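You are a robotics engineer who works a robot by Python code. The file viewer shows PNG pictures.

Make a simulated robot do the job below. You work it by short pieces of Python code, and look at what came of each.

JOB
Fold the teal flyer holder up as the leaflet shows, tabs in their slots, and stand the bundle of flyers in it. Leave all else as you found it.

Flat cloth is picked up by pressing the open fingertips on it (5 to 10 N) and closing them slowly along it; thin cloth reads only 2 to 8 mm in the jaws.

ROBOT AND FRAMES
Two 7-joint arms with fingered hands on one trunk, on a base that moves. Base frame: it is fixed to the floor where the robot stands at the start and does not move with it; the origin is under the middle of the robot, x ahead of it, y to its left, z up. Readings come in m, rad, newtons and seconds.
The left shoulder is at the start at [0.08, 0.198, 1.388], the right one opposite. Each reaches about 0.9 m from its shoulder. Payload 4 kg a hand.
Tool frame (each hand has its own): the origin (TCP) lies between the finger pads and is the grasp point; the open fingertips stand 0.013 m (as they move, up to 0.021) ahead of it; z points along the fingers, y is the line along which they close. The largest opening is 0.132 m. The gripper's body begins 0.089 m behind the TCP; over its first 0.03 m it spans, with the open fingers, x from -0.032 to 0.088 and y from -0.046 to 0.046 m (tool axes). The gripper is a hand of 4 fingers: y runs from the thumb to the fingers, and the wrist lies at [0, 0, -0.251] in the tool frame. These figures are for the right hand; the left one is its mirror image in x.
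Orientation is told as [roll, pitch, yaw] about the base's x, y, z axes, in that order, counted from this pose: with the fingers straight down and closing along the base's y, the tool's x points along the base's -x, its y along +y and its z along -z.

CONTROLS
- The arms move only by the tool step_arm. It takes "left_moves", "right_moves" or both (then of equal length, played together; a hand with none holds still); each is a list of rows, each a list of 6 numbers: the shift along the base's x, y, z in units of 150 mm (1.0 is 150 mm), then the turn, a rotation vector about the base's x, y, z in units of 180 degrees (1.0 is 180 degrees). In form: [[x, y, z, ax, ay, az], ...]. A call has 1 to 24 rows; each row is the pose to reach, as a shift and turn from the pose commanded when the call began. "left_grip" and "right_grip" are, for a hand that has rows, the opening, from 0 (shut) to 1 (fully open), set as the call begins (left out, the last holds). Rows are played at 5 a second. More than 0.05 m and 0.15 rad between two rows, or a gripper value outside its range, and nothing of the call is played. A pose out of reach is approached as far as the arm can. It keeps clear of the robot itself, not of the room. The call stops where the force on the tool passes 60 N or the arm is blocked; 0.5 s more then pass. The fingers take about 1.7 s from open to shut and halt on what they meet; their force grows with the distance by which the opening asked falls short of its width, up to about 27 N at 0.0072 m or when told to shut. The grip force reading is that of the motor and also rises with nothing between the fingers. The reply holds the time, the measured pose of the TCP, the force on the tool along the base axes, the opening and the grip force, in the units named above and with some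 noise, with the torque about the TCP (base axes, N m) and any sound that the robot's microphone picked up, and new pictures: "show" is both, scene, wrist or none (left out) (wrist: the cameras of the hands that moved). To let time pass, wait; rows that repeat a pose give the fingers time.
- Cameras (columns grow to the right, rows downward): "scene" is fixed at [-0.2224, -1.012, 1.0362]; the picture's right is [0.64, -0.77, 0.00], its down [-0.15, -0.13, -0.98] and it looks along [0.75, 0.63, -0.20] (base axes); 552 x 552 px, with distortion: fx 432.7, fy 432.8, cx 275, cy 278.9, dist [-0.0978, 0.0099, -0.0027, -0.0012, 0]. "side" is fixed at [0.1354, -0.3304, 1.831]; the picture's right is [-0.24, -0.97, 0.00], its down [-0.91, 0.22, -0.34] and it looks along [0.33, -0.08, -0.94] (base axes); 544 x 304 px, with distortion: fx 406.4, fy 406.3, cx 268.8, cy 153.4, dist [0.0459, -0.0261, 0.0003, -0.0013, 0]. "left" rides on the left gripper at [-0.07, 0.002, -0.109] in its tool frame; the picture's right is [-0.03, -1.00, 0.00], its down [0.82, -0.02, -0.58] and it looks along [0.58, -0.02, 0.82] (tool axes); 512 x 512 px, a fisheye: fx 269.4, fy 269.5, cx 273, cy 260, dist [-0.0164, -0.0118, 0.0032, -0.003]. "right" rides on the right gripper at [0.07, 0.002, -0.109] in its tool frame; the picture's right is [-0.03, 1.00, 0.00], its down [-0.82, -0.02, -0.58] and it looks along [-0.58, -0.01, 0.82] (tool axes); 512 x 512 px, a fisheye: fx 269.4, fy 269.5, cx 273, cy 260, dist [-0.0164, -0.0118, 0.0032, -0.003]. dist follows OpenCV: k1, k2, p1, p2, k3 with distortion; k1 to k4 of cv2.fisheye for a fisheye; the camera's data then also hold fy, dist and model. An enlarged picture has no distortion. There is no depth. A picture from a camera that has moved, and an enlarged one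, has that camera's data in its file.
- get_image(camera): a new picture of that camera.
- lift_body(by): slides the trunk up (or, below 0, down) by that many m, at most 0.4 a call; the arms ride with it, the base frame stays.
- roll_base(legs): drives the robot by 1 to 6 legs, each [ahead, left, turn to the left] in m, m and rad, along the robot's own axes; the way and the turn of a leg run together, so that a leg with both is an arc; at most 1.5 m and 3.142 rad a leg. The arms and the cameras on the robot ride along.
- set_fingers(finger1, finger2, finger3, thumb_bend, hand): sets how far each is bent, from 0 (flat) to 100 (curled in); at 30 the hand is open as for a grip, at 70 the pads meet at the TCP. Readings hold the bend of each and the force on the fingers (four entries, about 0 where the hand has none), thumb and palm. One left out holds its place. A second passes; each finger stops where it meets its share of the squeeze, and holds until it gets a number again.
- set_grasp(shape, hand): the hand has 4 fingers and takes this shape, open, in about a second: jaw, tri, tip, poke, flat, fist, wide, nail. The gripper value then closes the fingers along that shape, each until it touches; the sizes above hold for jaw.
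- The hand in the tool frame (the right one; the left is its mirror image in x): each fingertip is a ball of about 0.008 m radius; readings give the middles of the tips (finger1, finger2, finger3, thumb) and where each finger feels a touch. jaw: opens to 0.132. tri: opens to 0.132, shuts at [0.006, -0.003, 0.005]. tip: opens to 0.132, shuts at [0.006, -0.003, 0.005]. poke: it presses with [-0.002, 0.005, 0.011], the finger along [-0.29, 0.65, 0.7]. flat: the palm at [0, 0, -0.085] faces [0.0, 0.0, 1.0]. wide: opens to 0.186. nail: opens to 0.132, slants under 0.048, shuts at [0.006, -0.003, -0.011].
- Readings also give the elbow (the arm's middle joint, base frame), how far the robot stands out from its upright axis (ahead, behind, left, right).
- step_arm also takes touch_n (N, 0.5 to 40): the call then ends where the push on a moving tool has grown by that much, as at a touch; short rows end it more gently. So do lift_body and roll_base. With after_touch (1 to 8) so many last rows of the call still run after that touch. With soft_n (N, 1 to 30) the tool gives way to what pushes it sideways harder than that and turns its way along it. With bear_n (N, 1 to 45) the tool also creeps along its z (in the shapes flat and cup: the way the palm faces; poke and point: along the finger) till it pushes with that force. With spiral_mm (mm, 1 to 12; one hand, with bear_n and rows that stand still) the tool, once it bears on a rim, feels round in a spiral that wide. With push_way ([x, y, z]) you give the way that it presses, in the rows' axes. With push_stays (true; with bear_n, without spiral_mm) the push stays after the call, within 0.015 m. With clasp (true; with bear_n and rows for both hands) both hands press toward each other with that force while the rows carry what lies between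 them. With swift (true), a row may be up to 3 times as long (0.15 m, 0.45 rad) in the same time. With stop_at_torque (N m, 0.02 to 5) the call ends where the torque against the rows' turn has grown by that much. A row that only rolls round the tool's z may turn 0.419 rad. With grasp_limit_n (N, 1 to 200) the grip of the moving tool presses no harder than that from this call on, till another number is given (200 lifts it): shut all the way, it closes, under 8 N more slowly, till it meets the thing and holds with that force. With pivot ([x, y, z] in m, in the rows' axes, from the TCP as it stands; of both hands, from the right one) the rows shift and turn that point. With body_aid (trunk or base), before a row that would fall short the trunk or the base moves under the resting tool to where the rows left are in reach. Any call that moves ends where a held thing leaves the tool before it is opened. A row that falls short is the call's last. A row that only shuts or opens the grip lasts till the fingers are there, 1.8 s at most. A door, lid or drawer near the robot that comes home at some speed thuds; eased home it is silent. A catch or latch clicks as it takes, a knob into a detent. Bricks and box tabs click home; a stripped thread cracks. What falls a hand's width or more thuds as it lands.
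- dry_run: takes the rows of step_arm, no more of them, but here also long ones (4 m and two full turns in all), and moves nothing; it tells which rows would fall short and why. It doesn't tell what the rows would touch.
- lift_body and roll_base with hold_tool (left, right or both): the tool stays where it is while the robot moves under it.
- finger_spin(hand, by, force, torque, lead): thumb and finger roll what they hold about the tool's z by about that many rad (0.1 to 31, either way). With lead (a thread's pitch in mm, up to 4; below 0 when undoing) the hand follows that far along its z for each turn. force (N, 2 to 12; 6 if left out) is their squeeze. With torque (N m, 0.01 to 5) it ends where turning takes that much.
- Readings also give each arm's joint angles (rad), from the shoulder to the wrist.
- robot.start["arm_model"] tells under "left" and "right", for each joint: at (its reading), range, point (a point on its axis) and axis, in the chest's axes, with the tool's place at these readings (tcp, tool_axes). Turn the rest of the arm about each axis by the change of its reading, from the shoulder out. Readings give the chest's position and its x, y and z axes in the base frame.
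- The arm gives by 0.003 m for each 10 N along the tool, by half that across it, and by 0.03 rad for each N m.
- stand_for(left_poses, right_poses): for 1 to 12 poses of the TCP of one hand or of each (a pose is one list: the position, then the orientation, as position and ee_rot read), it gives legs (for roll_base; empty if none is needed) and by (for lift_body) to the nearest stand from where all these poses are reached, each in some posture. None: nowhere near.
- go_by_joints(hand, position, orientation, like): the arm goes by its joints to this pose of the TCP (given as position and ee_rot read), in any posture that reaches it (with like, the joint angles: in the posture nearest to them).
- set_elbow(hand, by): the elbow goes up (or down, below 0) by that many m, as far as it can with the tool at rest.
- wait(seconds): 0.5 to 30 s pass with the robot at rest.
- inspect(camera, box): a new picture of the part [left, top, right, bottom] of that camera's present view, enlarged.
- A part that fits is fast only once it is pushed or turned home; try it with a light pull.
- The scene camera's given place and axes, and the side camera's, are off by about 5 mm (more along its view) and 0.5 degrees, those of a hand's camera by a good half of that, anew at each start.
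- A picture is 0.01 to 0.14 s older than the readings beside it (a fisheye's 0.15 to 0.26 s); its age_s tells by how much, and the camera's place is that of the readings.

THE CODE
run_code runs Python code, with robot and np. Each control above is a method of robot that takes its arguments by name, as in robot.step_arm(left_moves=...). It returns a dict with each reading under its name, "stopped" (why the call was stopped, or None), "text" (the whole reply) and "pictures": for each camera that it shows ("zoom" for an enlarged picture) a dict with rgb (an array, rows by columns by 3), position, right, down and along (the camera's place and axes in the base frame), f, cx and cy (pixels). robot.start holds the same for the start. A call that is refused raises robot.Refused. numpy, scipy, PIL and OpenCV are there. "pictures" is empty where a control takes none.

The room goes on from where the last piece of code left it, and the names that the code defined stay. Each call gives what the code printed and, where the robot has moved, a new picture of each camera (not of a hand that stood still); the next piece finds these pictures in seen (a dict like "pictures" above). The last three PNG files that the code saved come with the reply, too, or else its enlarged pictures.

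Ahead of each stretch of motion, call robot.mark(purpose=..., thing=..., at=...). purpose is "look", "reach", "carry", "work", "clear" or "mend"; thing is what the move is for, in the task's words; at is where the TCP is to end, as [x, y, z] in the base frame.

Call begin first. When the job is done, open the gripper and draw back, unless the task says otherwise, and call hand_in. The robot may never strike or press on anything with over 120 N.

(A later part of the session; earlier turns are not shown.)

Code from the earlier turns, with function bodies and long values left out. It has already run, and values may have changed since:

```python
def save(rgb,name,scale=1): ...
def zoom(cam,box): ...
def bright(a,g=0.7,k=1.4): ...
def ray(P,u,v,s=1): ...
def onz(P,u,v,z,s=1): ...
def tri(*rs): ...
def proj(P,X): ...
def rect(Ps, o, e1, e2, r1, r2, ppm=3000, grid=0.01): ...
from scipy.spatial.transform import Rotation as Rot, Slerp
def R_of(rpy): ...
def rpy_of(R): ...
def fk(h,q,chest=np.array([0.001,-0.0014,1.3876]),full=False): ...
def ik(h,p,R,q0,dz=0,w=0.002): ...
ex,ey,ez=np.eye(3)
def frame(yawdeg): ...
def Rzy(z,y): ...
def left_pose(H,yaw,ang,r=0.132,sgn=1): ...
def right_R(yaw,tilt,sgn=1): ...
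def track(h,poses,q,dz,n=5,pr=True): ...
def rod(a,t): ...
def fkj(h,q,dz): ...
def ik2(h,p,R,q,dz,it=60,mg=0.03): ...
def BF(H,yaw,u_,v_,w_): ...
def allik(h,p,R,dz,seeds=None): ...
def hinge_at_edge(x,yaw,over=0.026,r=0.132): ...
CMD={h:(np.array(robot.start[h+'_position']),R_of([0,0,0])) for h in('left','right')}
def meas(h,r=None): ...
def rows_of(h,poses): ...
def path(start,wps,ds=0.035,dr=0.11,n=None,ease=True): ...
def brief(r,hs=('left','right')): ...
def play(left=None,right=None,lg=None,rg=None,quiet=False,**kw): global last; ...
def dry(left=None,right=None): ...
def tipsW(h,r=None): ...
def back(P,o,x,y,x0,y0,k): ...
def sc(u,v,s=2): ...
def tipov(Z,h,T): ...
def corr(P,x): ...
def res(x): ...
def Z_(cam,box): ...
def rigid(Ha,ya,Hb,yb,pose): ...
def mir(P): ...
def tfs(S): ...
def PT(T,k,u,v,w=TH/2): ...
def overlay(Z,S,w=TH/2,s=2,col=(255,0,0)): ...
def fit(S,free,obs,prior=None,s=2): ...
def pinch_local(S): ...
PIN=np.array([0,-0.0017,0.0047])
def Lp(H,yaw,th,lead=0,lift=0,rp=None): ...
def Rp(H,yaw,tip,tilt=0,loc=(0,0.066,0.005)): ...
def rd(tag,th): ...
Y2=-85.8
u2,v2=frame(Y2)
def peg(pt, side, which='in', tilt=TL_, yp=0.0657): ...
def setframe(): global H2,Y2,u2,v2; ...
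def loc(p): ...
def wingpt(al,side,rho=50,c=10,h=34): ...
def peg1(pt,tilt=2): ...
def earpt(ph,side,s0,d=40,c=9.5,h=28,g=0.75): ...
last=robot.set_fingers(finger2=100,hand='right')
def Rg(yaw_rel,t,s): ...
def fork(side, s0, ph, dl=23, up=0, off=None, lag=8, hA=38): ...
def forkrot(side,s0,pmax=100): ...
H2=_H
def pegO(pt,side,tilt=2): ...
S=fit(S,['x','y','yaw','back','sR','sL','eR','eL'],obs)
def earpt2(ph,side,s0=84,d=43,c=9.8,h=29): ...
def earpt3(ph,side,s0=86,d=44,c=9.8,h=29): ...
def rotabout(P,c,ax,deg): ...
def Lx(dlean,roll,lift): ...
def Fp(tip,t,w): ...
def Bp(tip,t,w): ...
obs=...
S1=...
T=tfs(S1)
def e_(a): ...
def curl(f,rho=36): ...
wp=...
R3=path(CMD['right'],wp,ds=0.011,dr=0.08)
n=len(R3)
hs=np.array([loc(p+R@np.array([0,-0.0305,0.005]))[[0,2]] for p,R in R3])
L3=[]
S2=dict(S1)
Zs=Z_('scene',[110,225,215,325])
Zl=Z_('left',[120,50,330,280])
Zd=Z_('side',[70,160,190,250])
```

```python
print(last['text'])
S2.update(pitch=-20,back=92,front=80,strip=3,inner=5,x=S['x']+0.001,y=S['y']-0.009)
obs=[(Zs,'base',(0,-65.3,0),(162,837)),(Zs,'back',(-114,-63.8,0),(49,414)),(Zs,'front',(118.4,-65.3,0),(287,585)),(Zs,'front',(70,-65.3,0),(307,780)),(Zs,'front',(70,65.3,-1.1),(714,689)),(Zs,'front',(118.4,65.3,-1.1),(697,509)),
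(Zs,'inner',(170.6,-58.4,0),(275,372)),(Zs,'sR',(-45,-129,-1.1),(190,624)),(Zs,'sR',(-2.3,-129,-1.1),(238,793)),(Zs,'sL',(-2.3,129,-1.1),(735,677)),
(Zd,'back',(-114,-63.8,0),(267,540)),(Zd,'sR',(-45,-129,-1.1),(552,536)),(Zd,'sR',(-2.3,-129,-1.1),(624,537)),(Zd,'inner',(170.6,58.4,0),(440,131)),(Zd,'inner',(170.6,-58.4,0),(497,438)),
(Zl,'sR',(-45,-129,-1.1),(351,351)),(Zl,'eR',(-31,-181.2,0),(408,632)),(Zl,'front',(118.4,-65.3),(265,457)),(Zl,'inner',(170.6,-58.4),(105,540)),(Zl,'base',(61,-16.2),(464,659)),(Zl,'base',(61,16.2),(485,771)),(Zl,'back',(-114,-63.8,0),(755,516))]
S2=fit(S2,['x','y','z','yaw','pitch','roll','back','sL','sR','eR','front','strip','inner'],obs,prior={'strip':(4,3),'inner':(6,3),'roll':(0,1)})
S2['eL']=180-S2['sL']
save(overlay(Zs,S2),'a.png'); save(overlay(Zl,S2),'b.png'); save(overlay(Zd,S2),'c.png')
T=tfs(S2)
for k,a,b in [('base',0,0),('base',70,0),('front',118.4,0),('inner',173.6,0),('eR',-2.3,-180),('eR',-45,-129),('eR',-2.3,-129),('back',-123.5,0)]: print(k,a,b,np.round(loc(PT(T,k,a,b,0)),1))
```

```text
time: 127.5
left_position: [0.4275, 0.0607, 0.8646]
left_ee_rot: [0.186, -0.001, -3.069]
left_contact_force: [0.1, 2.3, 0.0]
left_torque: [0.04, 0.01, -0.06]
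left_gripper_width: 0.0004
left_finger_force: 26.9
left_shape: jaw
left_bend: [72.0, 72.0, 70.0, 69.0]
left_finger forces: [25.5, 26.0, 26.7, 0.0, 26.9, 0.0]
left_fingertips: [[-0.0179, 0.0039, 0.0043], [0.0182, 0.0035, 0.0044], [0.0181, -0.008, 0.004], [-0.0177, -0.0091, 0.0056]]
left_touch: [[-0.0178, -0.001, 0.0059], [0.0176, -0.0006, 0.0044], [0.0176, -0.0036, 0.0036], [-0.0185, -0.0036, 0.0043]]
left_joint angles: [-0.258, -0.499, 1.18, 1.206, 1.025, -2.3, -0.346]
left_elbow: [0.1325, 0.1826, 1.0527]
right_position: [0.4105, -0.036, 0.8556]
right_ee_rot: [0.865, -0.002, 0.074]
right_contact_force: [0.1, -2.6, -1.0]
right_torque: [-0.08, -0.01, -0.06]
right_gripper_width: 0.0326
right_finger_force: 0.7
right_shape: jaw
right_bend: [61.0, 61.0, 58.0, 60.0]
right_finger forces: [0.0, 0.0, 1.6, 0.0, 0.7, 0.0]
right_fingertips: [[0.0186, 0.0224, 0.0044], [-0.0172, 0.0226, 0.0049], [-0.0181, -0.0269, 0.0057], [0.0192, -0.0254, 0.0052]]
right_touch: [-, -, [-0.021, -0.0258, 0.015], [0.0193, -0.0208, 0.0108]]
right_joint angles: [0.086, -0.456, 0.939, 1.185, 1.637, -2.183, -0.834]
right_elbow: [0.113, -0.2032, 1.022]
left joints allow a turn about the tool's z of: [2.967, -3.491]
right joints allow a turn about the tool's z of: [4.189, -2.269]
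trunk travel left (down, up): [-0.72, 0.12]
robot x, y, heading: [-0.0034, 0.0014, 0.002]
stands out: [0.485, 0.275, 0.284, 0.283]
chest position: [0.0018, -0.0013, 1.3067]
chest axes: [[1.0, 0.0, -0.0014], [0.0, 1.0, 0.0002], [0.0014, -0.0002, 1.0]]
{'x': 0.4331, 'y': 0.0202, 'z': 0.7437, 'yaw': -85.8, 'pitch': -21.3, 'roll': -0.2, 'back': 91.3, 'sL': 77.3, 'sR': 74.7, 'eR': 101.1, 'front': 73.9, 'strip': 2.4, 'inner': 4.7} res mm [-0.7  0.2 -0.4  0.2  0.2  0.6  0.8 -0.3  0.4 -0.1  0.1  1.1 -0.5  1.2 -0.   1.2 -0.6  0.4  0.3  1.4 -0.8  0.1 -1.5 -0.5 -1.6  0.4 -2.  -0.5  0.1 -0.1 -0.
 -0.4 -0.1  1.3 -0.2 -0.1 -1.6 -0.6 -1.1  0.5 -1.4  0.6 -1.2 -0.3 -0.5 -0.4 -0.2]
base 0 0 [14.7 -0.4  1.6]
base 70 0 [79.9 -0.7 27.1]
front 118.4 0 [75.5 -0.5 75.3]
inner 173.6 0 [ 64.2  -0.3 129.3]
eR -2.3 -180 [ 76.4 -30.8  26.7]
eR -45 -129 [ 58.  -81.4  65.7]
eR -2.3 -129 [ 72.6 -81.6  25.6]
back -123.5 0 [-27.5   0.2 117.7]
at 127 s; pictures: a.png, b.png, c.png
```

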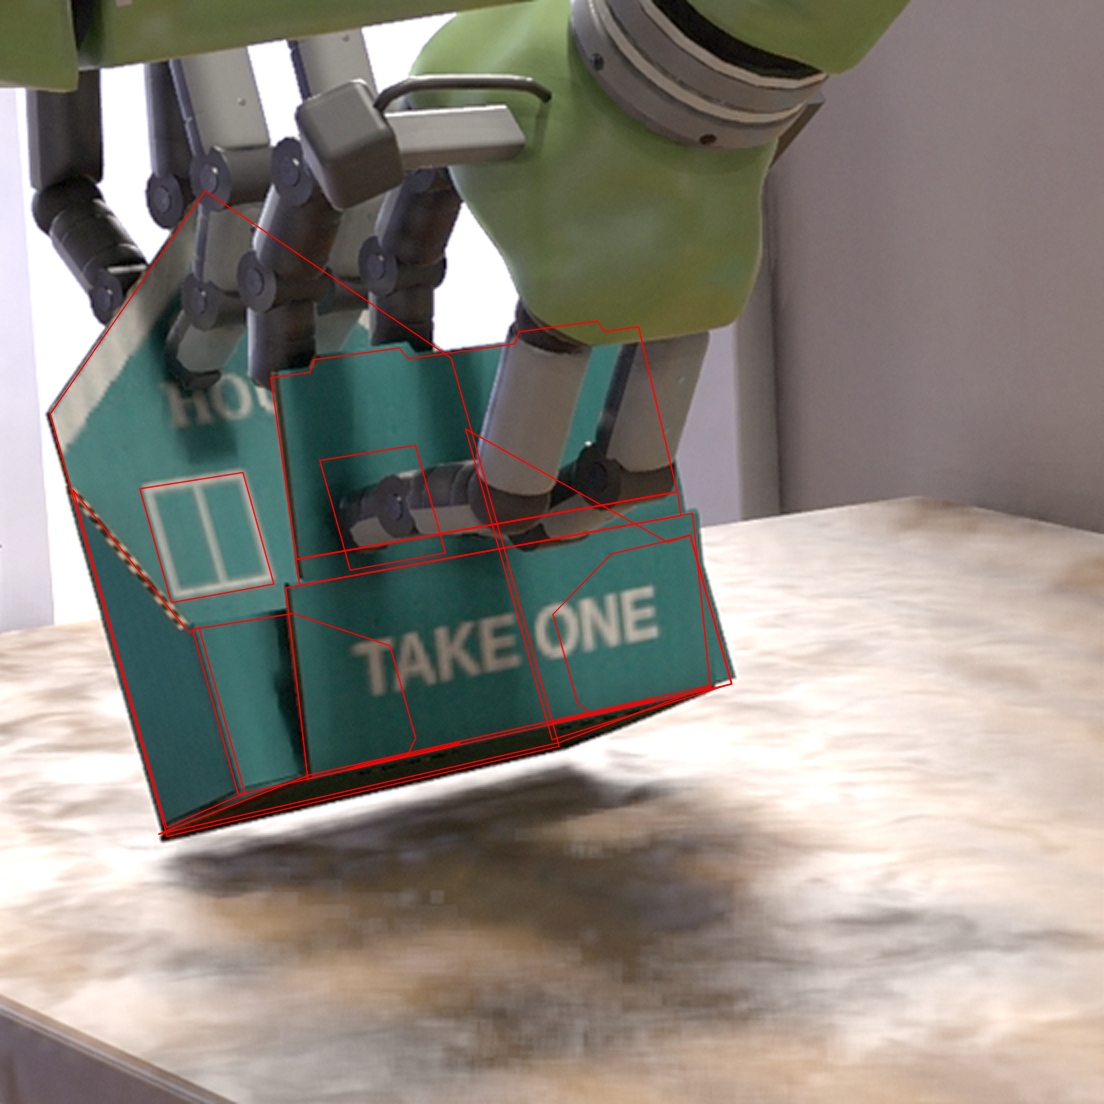

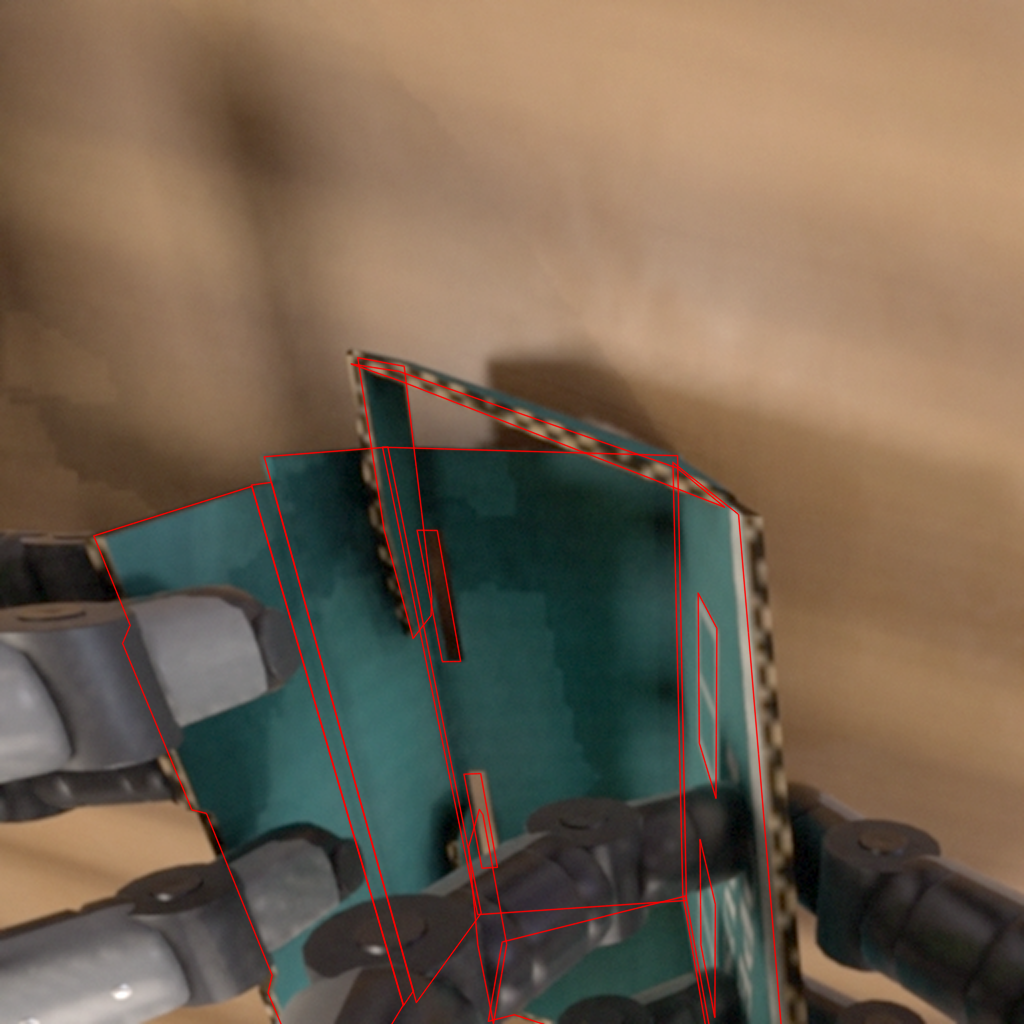

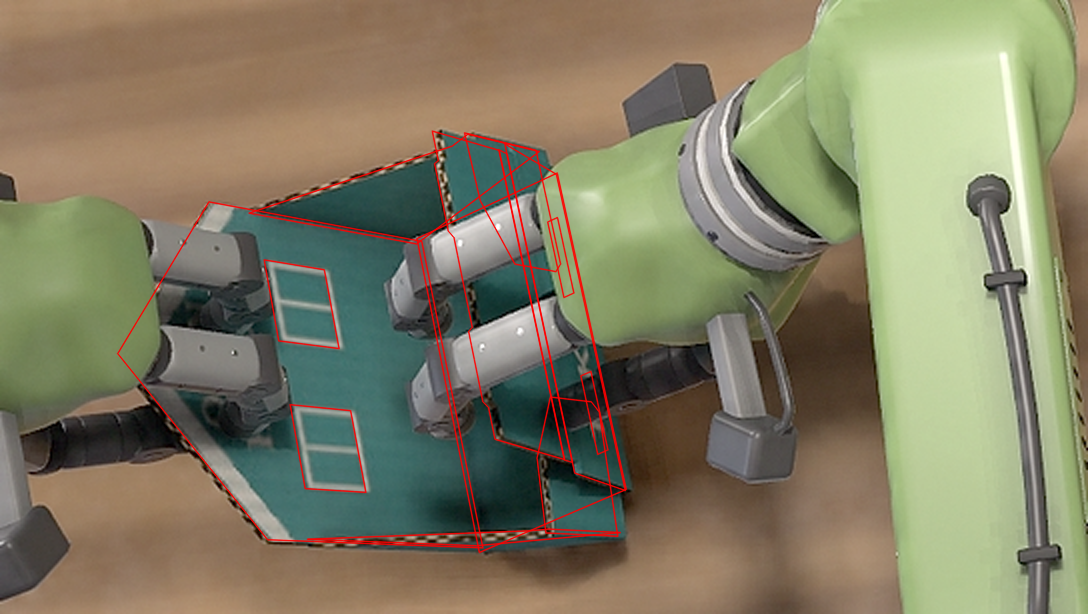

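```python
T=tfs(S2); Hn=PT(T,'base',0,0,0).copy(); Hn[2]=0.7421; Yn=S2['yaw']
Lm=meas('left'); Lq=Lp(Hn,Yn,70.2,9.1,0.0016)
print('left meas vs model',np.round((Lm[0]-Lq[0])*1000,1),np.degrees(Rot.from_matrix(Lm[1]@Lq[1].T).as_rotvec()))
print('CMD-meas L',np.round((CMD['left'][0]-Lm[0])*1000,1),'R',np.round((CMD['right'][0]-meas('right')[0])*1000,1))
S=dict(S2); S.update(x=Hn[0],y=Hn[1],z=Hn[2],pitch=0,roll=0,back=91); setframe()
print(np.round(loc(Lm[0]+Lm[1]@PIN),1),[np.round(loc(t),1) for t in tipsW('right')])
```

```text
left meas vs model [-0.4 -0.1  0. ] [0.0387 0.0603 0.0086]
CMD-meas L [ 0.7 -0.1  2.7] R [-0.9  1.1 -1.7]
[-41.6  -2.6 117.6] [array([ 36.5, -45.2, 127.7]), array([ 36. ,  -9.4, 127.6]), array([67.5, -8.4, 89.4]), array([ 66.9, -45.7,  90.8])]
at 127 s; pictures: none, as the robot has not moved
```

```python
CMD['left']=meas('left'); P0=CMD['right']
def tip_s(s):
    p=np.radians(21.3*(1-s)); q=np.array([70,0])+(63-2*s)*e_(67+11*s)
    return np.array([q[0]*np.cos(p)-q[1]*np.sin(p),q[0]*np.sin(p)+q[1]*np.cos(p)+1.6*(1-s)])
print(tip_s(0),tip_s(1))
n=10; ss=np.linspace(0,1,n+1)[1:]; ss=0.5*ss+0.5*(3*ss**2-2*ss**3)
R4=[]; L4=[]
for s in ss:
    d=tip_s(s)-tip_s(0); R4.append((P0[0]+(u2*d[0]+ez*d[1])/1000,P0[1]))
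    L4.append(Lp(H2,Y2,70.2+20.6*s,9.1-14.5*s,(1.6-2.2*min(1,s/0.3)-1.5*s)/1000))
dry(L4,R4)
robot.mark(purpose='work',thing='front wall of the teal flyer holder',at=[float(x) for x in R4[-1][0]])
play(left=L4,right=R4)
print([np.round(loc(t),1) for t in tipsW('right')])
S3=dict(S); S3.update(front=85)
Zs=Z_('scene',[110,225,215,325]); Zl=Z_('left',[120,50,330,280]); Zd=Z_('side',[70,160,190,250])
save(overlay(Zs,S3),'a.png'); save(overlay(Zl,S3),'b.png'); save(overlay(Zd,S3),'c.png')
```

```text
[67.0874 89.9999] [82.6826 59.667 ]
every row is in reach
left fingertips at the last pose, as now bent (base frame): [[0.414, 0.01, 0.865], [0.449, 0.013, 0.865], [0.449, 0.025, 0.863], [0.413, 0.023, 0.863]]
right fingertips at the last pose, as now bent (base frame): [[0.391, -0.034, 0.839], [0.427, -0.031, 0.839], [0.43, -0.062, 0.8], [0.393, -0.064, 0.802]]
t 129.8 stopped: None
  left [0.4305 0.0152 0.8706] rot [ 0.074  0.003 -3.069] F [-0.5, -0.1, 4.9] T [0.09, 0.07, -0.04] w 0.0011 ff [27.2, 26.9, 26.7, 0.1, 28.6, 0.1] q [-0.44 -0.39  1.2   1.08  0.93 -2.34 -0.18]
  right [ 0.4103 -0.0535  0.8233] rot [ 0.869 -0.002  0.073] F [1.4, -2.1, 1.2] T [-0.02, -0.01, 0.0] w 0.0334 ff [0.1, 0.1, 2.8, 0.0, 0.7, 0.1] q [ 0.13 -0.4   0.86  1.13  1.61 -2.16 -0.94]
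  > left_touch: [[-0.0181, 0.0002, 0.0041], [0.0178, -0.0003, 0.0043], [0.0182, -0.0035, 0.005], [-0.0176, -0.0027, 0.0048]]
  > right_touch: [-, -, [-0.0209, -0.024, 0.0134], [0.0195, -0.0198, 0.0105]]
  > left joints allow a turn about the tool's z of: [3.142, -3.316]
  > right joints allow a turn about the tool's z of: [4.363, -2.094]
[array([ 54. , -46.7,  95.4]), array([53. , -9.9, 95.6]), array([ 84.3, -10.7,  59. ]), array([ 84.3, -47.2,  58.4])]
at 130 s; pictures: scene, right, left, side, a.png, b.png, c.png
```

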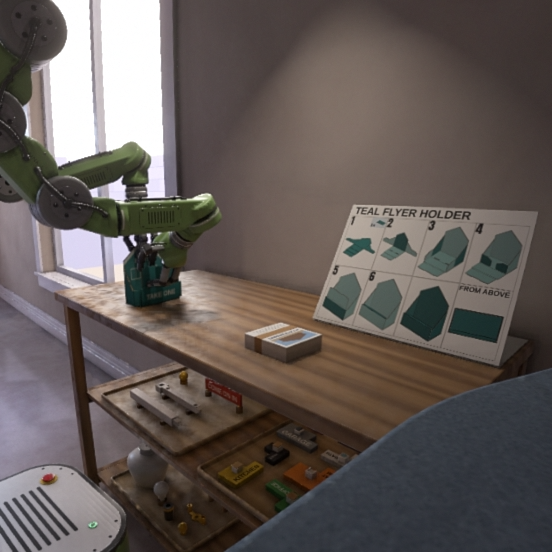

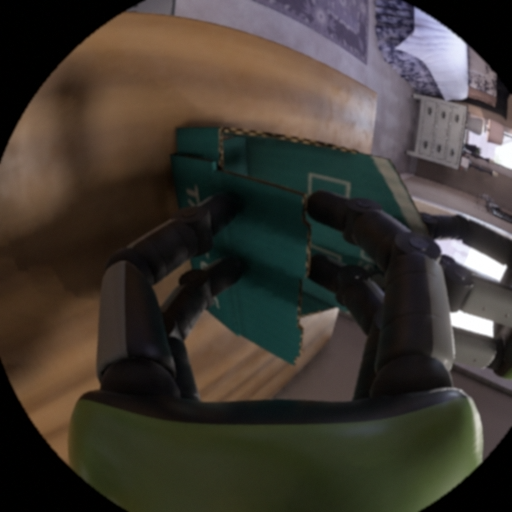

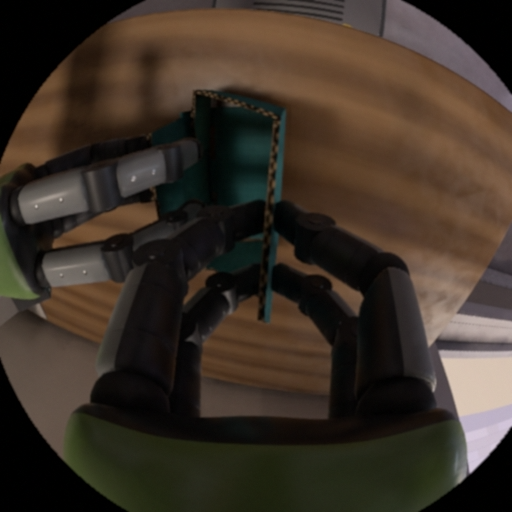

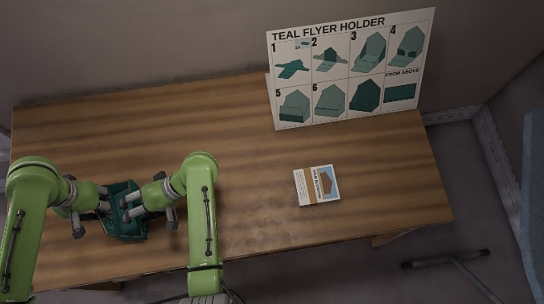

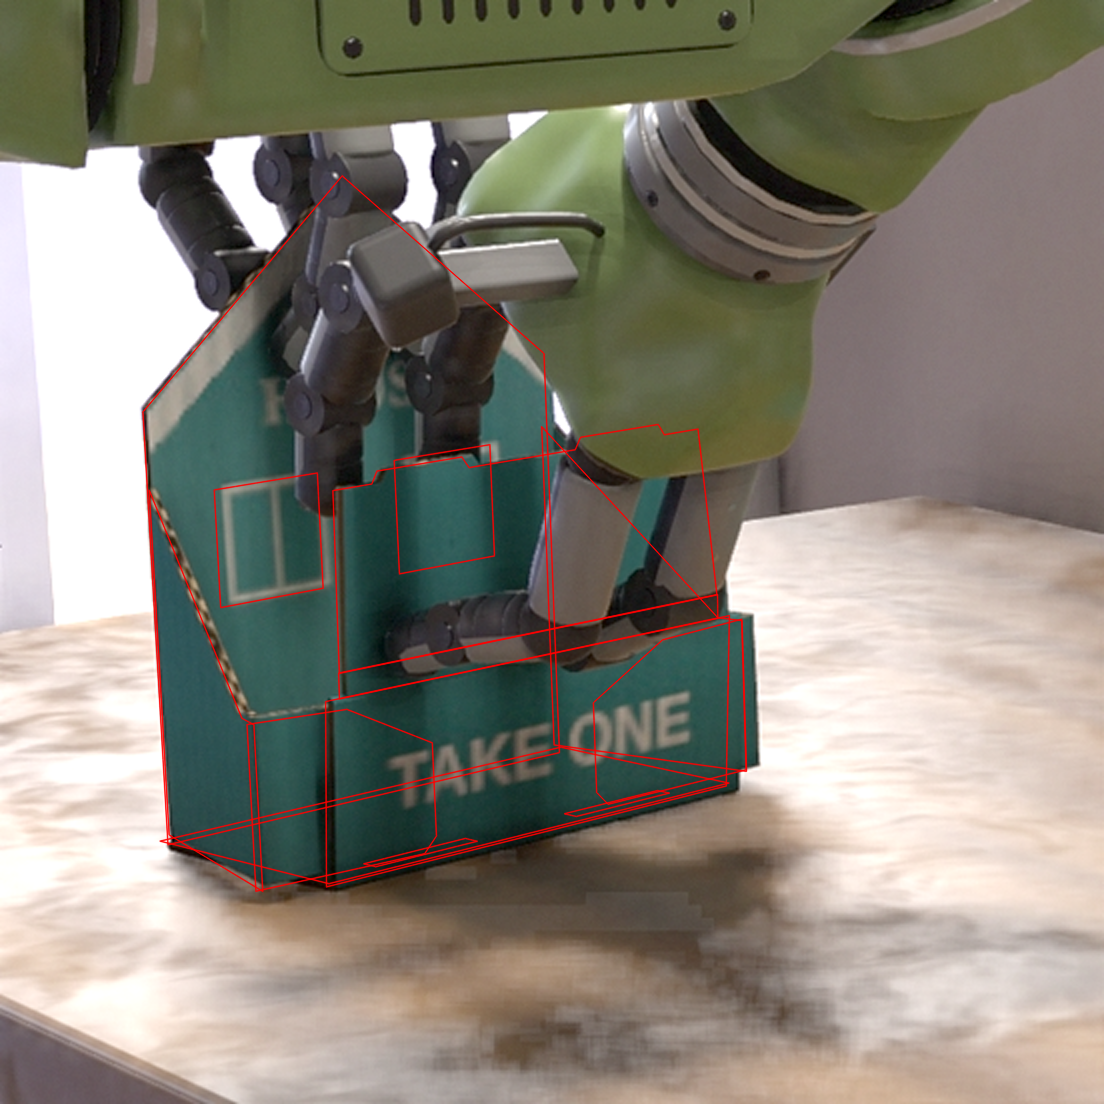

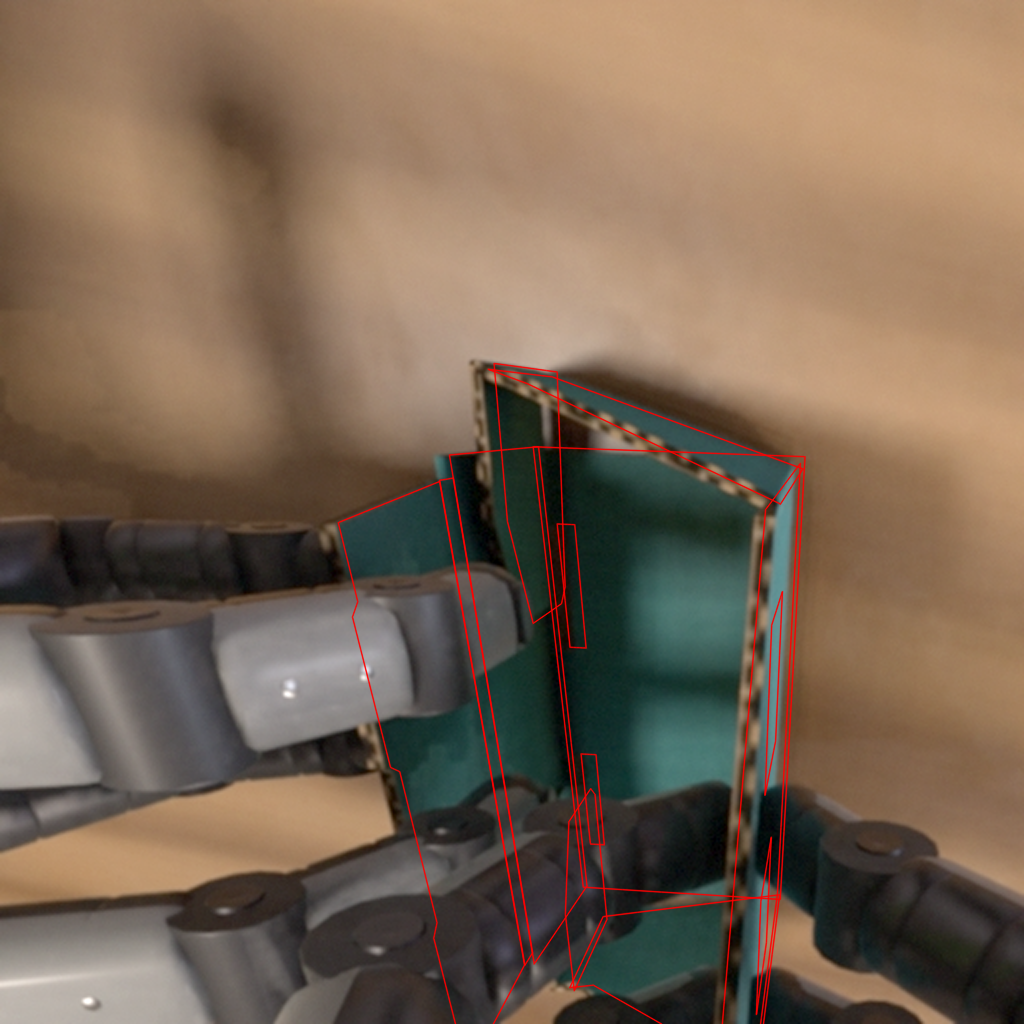

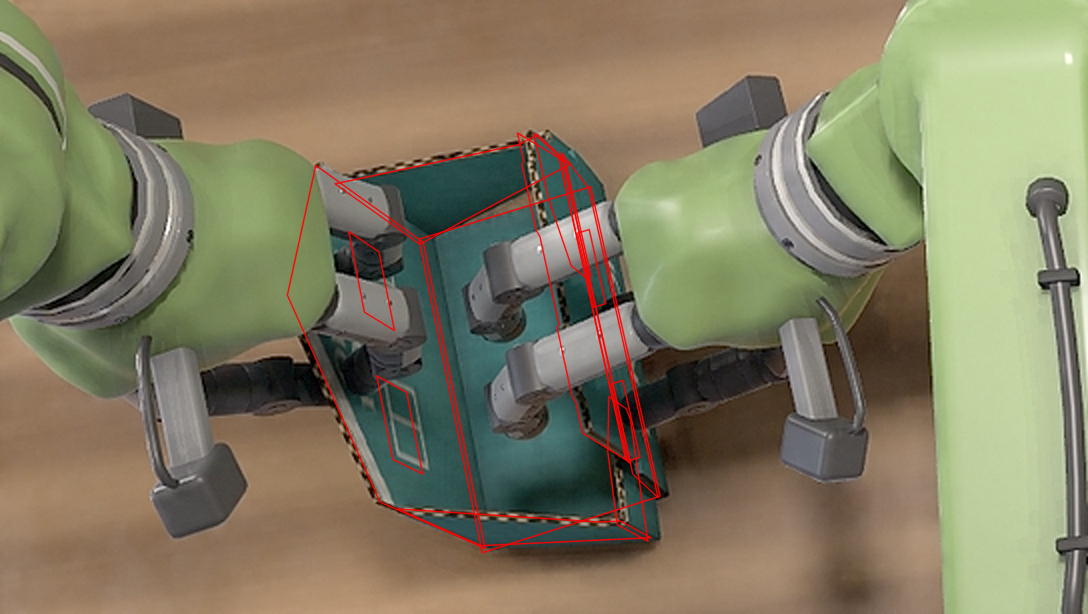

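```python
obs=[(Zs,'base',(0,-65.3,0),(169,848)),(Zs,'back',(-114,-63.8,0),(145,409)),(Zs,'back',(-114,63.8),(543,355)),(Zs,'front',(118.4,-65.3,0),(329,700)),(Zs,'front',(70,-65.3,0),(332,888)),(Zs,'front',(70,65.3,-1.1),(739,790)),
(Zs,'inner',(170.6,-58.4,0),(337,491)),(Zs,'sR',(-45,-129,-1.1),(246,719)),(Zs,'sR',(-2.3,-129,-1.1),(251,886)),(Zs,'sL',(-2.3,129,-1.1),(759,765)),(Zs,'sL',(-45,129,-1.1),(752,614)),
(Zd,'back',(-114,-63.8,0),(381,503)),(Zd,'sR',(-45,-129,-1.1),(627,523)),(Zd,'sR',(-2.3,-129,-1.1),(660,540)),(Zd,'inner',(170.6,58.4,0),(531,133)),(Zd,'inner',(170.6,-58.4,0),(587,433)),(Zd,'front',(118.4,-65.3,0),(664,496)),
(Zl,'sR',(-45,-129,-1.1),(472,361)),(Zl,'front',(118.4,-65.3),(449,455)),(Zl,'inner',(170.6,-58.4),(338,522)),(Zl,'back',(-114,-63.8,0),(766,503)),(Zl,'base',(0,-65.3,0),(801,461))]
S3=fit(S3,['x','y','yaw','pitch','back','sL','sR','front','strip','inner'],obs,prior={'strip':(3,3),'inner':(5,3),'pitch':(0,0.5)})
S3['eL']=177-S3['sL']; S3['eR']=177-S3['sR']
S=dict(S3); setframe()
print('pinch',np.round(loc(meas('left')[0]+meas('left')[1]@PIN),1),[np.round(loc(t),1) for t in tipsW('right')]); print(last['right_bend'])
save(overlay(Zs,S3),'a.png')
```

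```text
{'x': 0.433, 'y': 0.0161, 'yaw': -86.8, 'pitch': 0.3, 'back': 89.5, 'sL': 77.2, 'sR': 75.9, 'front': 84.7, 'strip': 4.5, 'inner': 6.3} res mm [-0.9 -0.3 -1.3  0.6  1.6 -0.3  0.5  1.6 -0.2  1.   0.2  0.7 -1.1  0.7  0.7  0.6  2.3  0.8  0.2  0.9  0.3  0.7 -1.  -0.  -1.1  0.6 -1.2  0.2 -0.8  0.2  0.7
  0.8 -6.9 -8.2  0.8 -1.4 -3.5 -2.2 -1.1 -1.8  0.4  0.4 -2.  -1.8  0.5  0.4  0.5]
pinch [ -0.6  -2.5 123.7] [array([ 50.8, -45.5,  95.4]), array([49.1, -8.7, 95.6]), array([80.4, -9. , 59. ]), array([ 81. , -45.5,  58.4])]
[61.0, 61.0, 59.0, 59.0]
at 130 s; pictures: a.png
```

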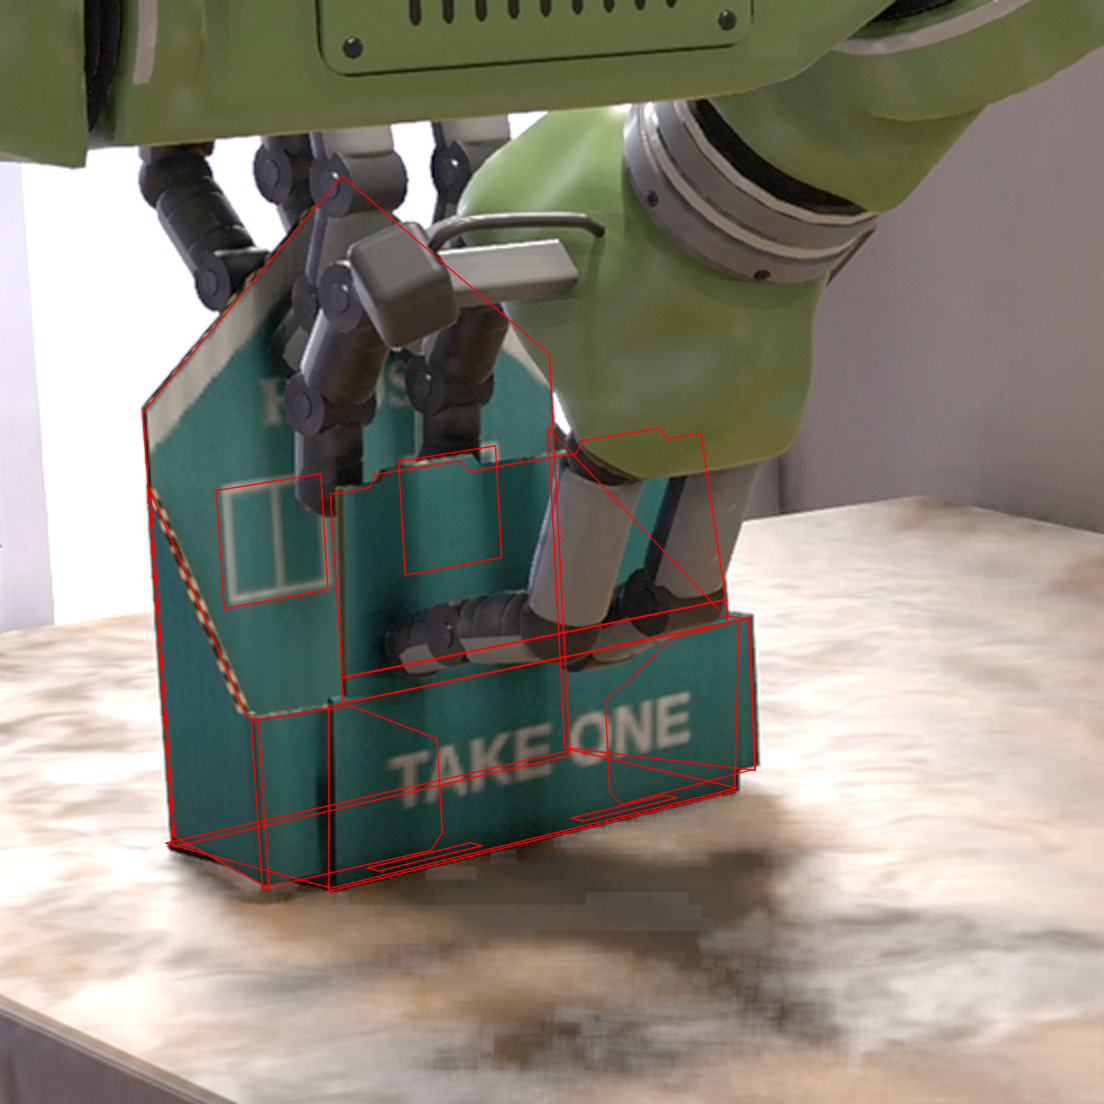

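```python
obs[16]=(Zd,'front',(70,-65.3,0),(664,496))
S3=fit(S3,['x','y','yaw','pitch','back','sL','sR','front','strip','inner'],obs,prior={'strip':(3,3),'inner':(5,3),'pitch':(0,0.5)})
S3['eL']=177-S3['sL']; S3['eR']=177-S3['sR']
S=dict(S3); setframe()
print('pinch',np.round(loc(meas('left')[0]+meas('left')[1]@PIN),1),[np.round(loc(t),1) for t in tipsW('right')])
T=tfs(S); print(np.round(loc(PT(T,'inner',129,0,-9.1)),1))
```

```text
{'x': 0.4334, 'y': 0.0172, 'yaw': -86.3, 'pitch': 0.1, 'back': 90.0, 'sL': 76.8, 'sR': 75.1, 'front': 87.3, 'strip': 1.0, 'inner': 3.3} res mm [-0.8 -0.5 -0.8  0.5  1.3 -0.4 -0.3  0.7  0.4  0.5 -0.1 -0.  -0.2 -0.   0.7  0.8  2.1  1.   0.1  0.6  0.3  0.6 -1.  -0.5 -1.3  0.6 -1.7  0.2 -2.1 -0.7  0.4
 -0.4  1.1 -0.3  1.2 -1.1 -0.7 -0.7 -1.2 -0.5  0.3  1.  -1.6 -1.2 -0.7 -0.6  0.2]
pinch [  0.4  -3.  123.7] [array([ 51.4, -46.4,  95.4]), array([50.1, -9.6, 95.6]), array([ 81.4, -10.1,  59. ]), array([ 81.6, -46.6,  58.4])]
[81.5  0.  59.1]
at 130 s; pictures: none, as the robot has not moved
```

```python
def onplane(Z,px,py,v_):
    x,y=sc(px,py,2); d=ray(Z,x,y); d=np.array(d).reshape(-1)[:3] if np.ndim(d)>0 and len(np.array(d).reshape(-1))==3 else np.array(d[1])
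    o=np.array(Z['position']); t=((H2+v2*v_/1000-o)@v2)/(d@v2); return o+t*d
p,R=meas('right')
for nm,px,py in [('r dist',300,403),('r knuckle',339,297),('f dist',447,634)]:
    X=onplane(Zs,px,py,-55.5); print(nm,np.round(loc(X),1),np.round(R.T@(X-p)*1000,1))
pl,Rl=meas('left')
for nm,px,py in [('l front dist',299,300),('l front knuckle',326,178),('l rear dist',210,285)]:
    X=onplane(Zs,px,py,-30); print(nm,np.round(loc(X),1),np.round(Rl.T@(X-pl)*1000,1))
```

```text
r dist [ 54.7 -55.5 120.4] [ 27.7  39.4 -14.2]
r knuckle [ 72.9 -55.5 148.4] [ 27.8  49.  -46.2]
f dist [107.8 -55.5  68.6] [ 28.3 -34.5 -21.3]
l front dist [ 21.1 -30.  140.6] [-27.1  20.  -10.8]
l front knuckle [ 35.4 -30.  172.9] [-27.1  36.6 -41.9]
l rear dist [-16.6 -30.  141.4] [-26.8 -17.6 -14.3]
at 130 s; pictures: none, as the robot has not moved
```

```python
WR=31
rel=[Fp((110,-28,59),50,WR),Fp((140,-26,59),50,WR),Fp((167,-18,63),50,WR),Fp((190,-9,53),49,WR),Fp((197,-3,34),47,WR),Fp((190,0,23),45,WR)]
R5=path(CMD['right'],rel,ds=0.016,dr=0.08); print(len(R5)); dry(None,R5)
robot.mark(purpose='reach',thing='inner wall of the teal flyer holder',at=[float(x) for x in R5[-1][0]])
last=robot.set_fingers(finger1=60.6,finger2=60.6,finger3=60.6,thumb_bend=60.6,hand='right'); brief(last); print(last['right_bend'],last['right_fingertips'])
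play(right=R5,grasp_limit_n=14); brief(last,['left']); print(last['right_bend'],last['right_fingertips'])
print([np.round(loc(t),1) for t in tipsW('right')])
S3.update(front=44)
Zs=Z_('scene',[110,225,215,325]); Zl=Z_('left',[120,50,330,280]); Zd=Z_('side',[70,160,190,250])
save(overlay(Zs,S3),'a.png'); save(overlay(Zl,S3),'b.png'); save(overlay(Zd,S3),'c.png')
```

```text
12
every row is in reach
right fingertips at the last pose, as now bent (base frame): [[0.425, -0.141, 0.799], [0.461, -0.138, 0.799], [0.464, -0.173, 0.765], [0.427, -0.175, 0.765]]
t 131.0 stopped: None
  left [0.4304 0.0155 0.8706] rot [ 0.076  0.003 -3.071] F [-0.4, 0.6, 3.7] T [0.1, 0.06, -0.07] w 0.0011 ff [27.0, 26.9, 26.5, 0.0, 28.8, 0.1] q [-0.44 -0.39  1.2   1.08  0.93 -2.34 -0.18]
  right [ 0.4101 -0.0533  0.8233] rot [ 0.867 -0.004  0.073] F [0.7, -2.3, 0.1] T [-0.05, -0.05, 0.0] w 0.0346 ff [0.0, 0.1, 3.4, 0.0, 0.0, 0.0] q [ 0.13 -0.41  0.86  1.13  1.61 -2.16 -0.94]
  > left_touch: [[-0.0177, -0.0003, 0.0043], [0.0185, 0.0006, 0.0052], [0.0187, -0.0035, 0.0051], [-0.018, -0.0023, 0.0056]]
  > right_touch: [-, -, [-0.0217, -0.0224, 0.0139], -]
[60.0, 60.0, 60.0, 59.0] [[0.0176, 0.0241, 0.0046], [-0.0177, 0.0251, 0.0051], [-0.0176, -0.0238, 0.0058], [0.0192, -0.0254, 0.0052]]
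t 134.0 stopped: None
  right [ 0.4448 -0.1598  0.7867] rot [0.788 0.002 0.067] F [-0.4, 0.4, -0.3] T [0.0, 0.01, 0.0] w 0.0341 ff [0.1, 0.0, 0.0, 0.1, 0.1, 0.1] q [ 0.36 -0.14  0.73  0.92  1.56 -2.29 -1.09]
  > left_touch: [[-0.0193, 0.0002, 0.0036], [0.0176, 0.0005, 0.0039], [0.0183, -0.0032, 0.0058], [-0.018, -0.0029, 0.0049]]
  > right joints allow a turn about the tool's z of: [4.363, -2.094]
t 134.0 stopped: None
  left [0.4306 0.0155 0.8707] rot [ 0.076  0.003 -3.069] F [-0.2, 1.8, 4.5] T [0.12, 0.07, 0.0] w 0.0011 ff [27.2, 26.5, 26.8, 0.1, 28.3, 0.1] q [-0.44 -0.39  1.2   1.08  0.93 -2.34 -0.18]
  > left_touch: [[-0.0193, 0.0002, 0.0036], [0.0176, 0.0005, 0.0039], [0.0183, -0.0032, 0.0058], [-0.018, -0.0029, 0.0049]]
  > right joints allow a turn about the tool's z of: [4.363, -2.094]
[60.0, 60.0, 61.0, 59.0] [[0.0176, 0.0241, 0.0046], [-0.0177, 0.0251, 0.0051], [-0.0177, -0.0228, 0.0061], [0.0178, -0.0258, 0.0051]]
[array([157.1, -17.6,  58.5]), array([156. ,  17.7,  58.8]), array([189.1,  17.7,  24.1]), array([192. , -17.8,  22.7])]
at 134 s; pictures: scene, right, side, a.png, b.png, c.png
```

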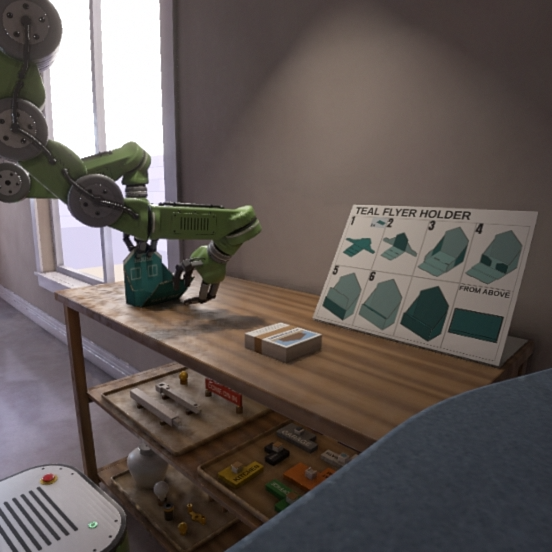

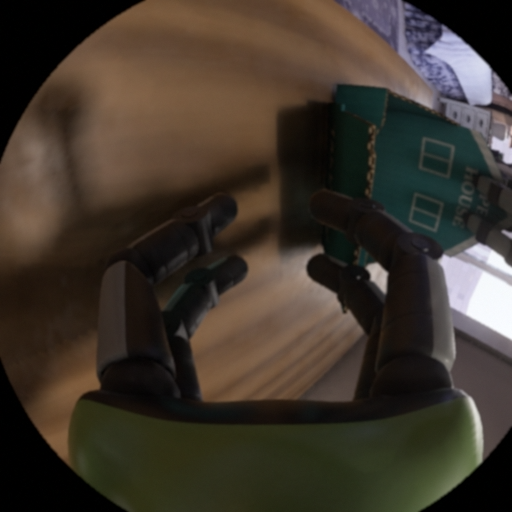

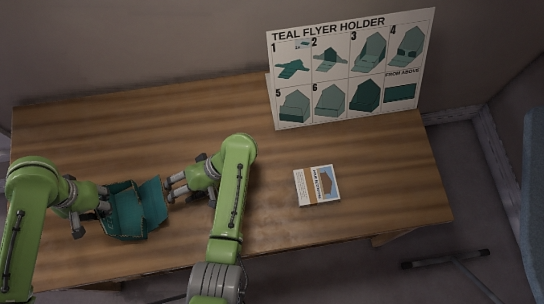

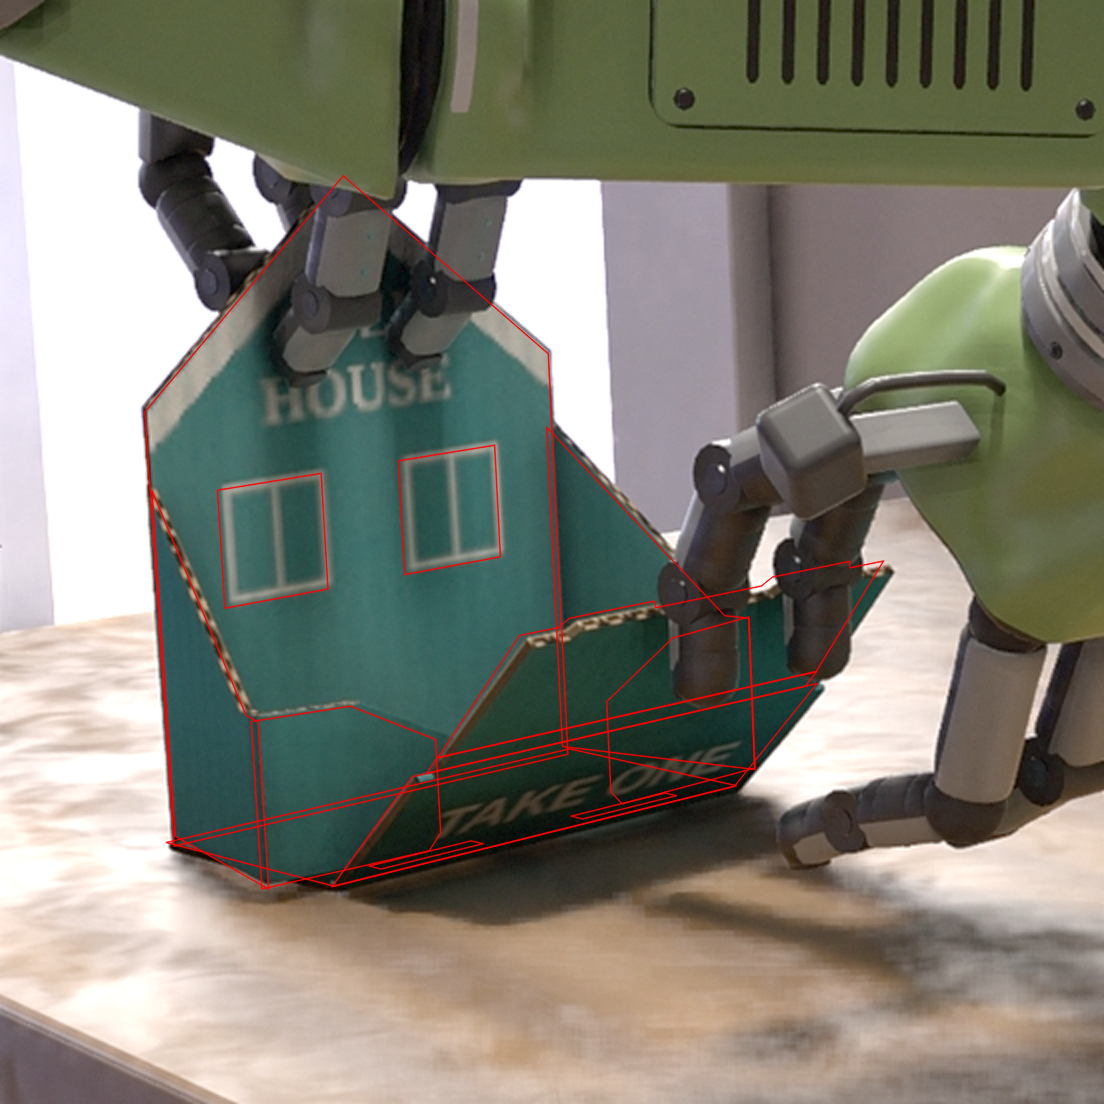

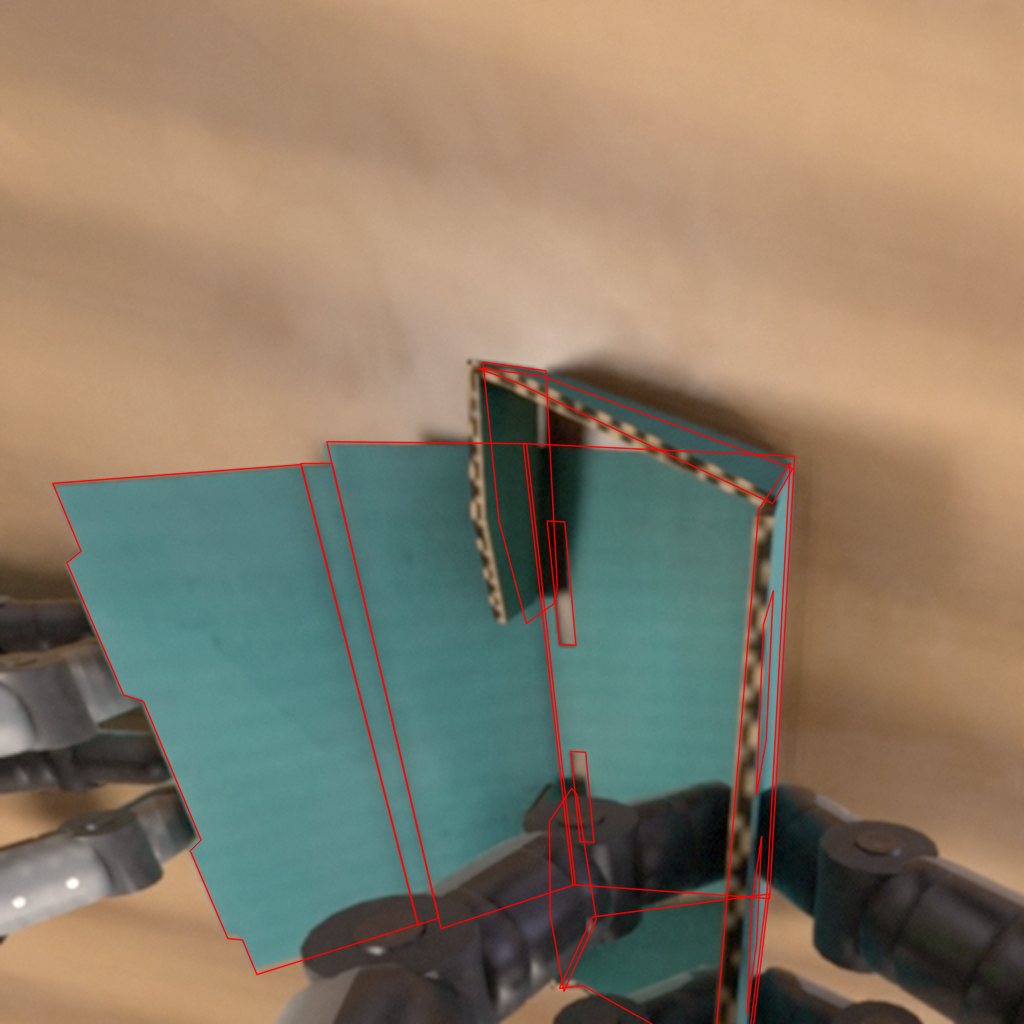

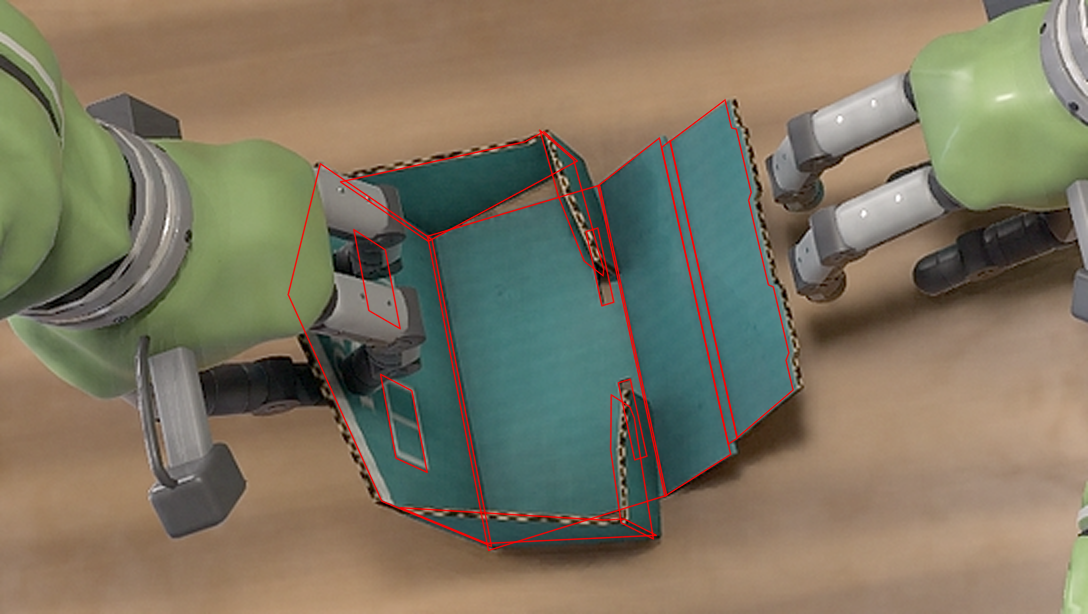

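```python
WR=33
ro=[((141,58.5),46),((122,75.8),48),((100.5,86.6),49),((77,91.5),49),((63,89),48),((52.2,83.3),46),((43.2,73.3),40),((38.2,61.7),31.5)]
R6=path(CMD['right'],[Bp((u,0,h),t,WR) for (u,h),t in ro],ds=0.011,dr=0.05); print(len(R6)); dry(None,R6)
robot.mark(purpose='work',thing='inner wall of the teal flyer holder',at=[float(x) for x in R6[-1][0]])
play(right=R6); brief(last,['left']); print(last['right_bend'],last['right_fingertips'])
print([np.round(loc(t),1) for t in tipsW('right')])
S3.update(front=90,strip=50,inner=40,eR=108,eL=106)
Zs=Z_('scene',[110,225,215,325]); Zl=Z_('left',[120,50,330,280]); Zr=Z_('right',[140,80,440,380])
save(overlay(Zs,S3),'a.png'); save(overlay(Zl,S3),'b.png'); save(overlay(Zr,S3),'c.png')
```

```text
19
every row is in reach
right fingertips at the last pose, as now bent (base frame): [[0.418, -0.023, 0.804], [0.454, -0.02, 0.805], [0.456, -0.06, 0.779], [0.421, -0.064, 0.779]]
t 138.3 stopped: None
  right [ 0.4381 -0.0459  0.797 ] rot [ 0.551 -0.003  0.066] F [-0.3, -2.2, 3.3] T [0.07, -0.05, -0.01] w 0.0336 ff [0.1, 3.1, 0.0, 0.0, 0.0, 0.0] q [-0.06 -0.34  0.86  1.14  1.23 -2.02 -0.86]
  > left_touch: [[-0.018, -0.0005, 0.0035], [0.018, 0.0, 0.004], [0.0182, -0.0037, 0.0046], [-0.0179, -0.0026, 0.0043]]
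  > right_touch: [-, [-0.0182, 0.0265, 0.0149], -, -]
  > right joints allow a turn about the tool's z of: [4.189, -2.269]
t 138.3 stopped: None
  left [0.4316 0.0167 0.8707] rot [ 0.076  0.003 -3.069] F [0.2, 0.5, 3.8] T [0.09, 0.05, 0.02] w 0.0011 ff [27.4, 26.4, 27.0, 0.0, 27.9, 0.1] q [-0.44 -0.38  1.17  1.1   0.94 -2.35 -0.17]
  > left_touch: [[-0.018, -0.0005, 0.0035], [0.018, 0.0, 0.004], [0.0182, -0.0037, 0.0046], [-0.0179, -0.0026, 0.0043]]
  > right_touch: [-, [-0.0182, 0.0265, 0.0149], -, -]
  > right joints allow a turn about the tool's z of: [4.189, -2.269]
[60.0, 59.0, 61.0, 59.0] [[0.0176, 0.0241, 0.0046], [-0.0179, 0.0257, 0.005], [-0.0177, -0.0228, 0.0061], [0.0178, -0.0258, 0.0051]]
[array([ 40.3, -17. ,  63.5]), array([38.7, 18.5, 64.1]), array([79.5, 18.4, 37.8]), array([ 82.6, -17.1,  37. ])]
at 138 s; pictures: scene, right, side, a.png, b.png, c.png
```

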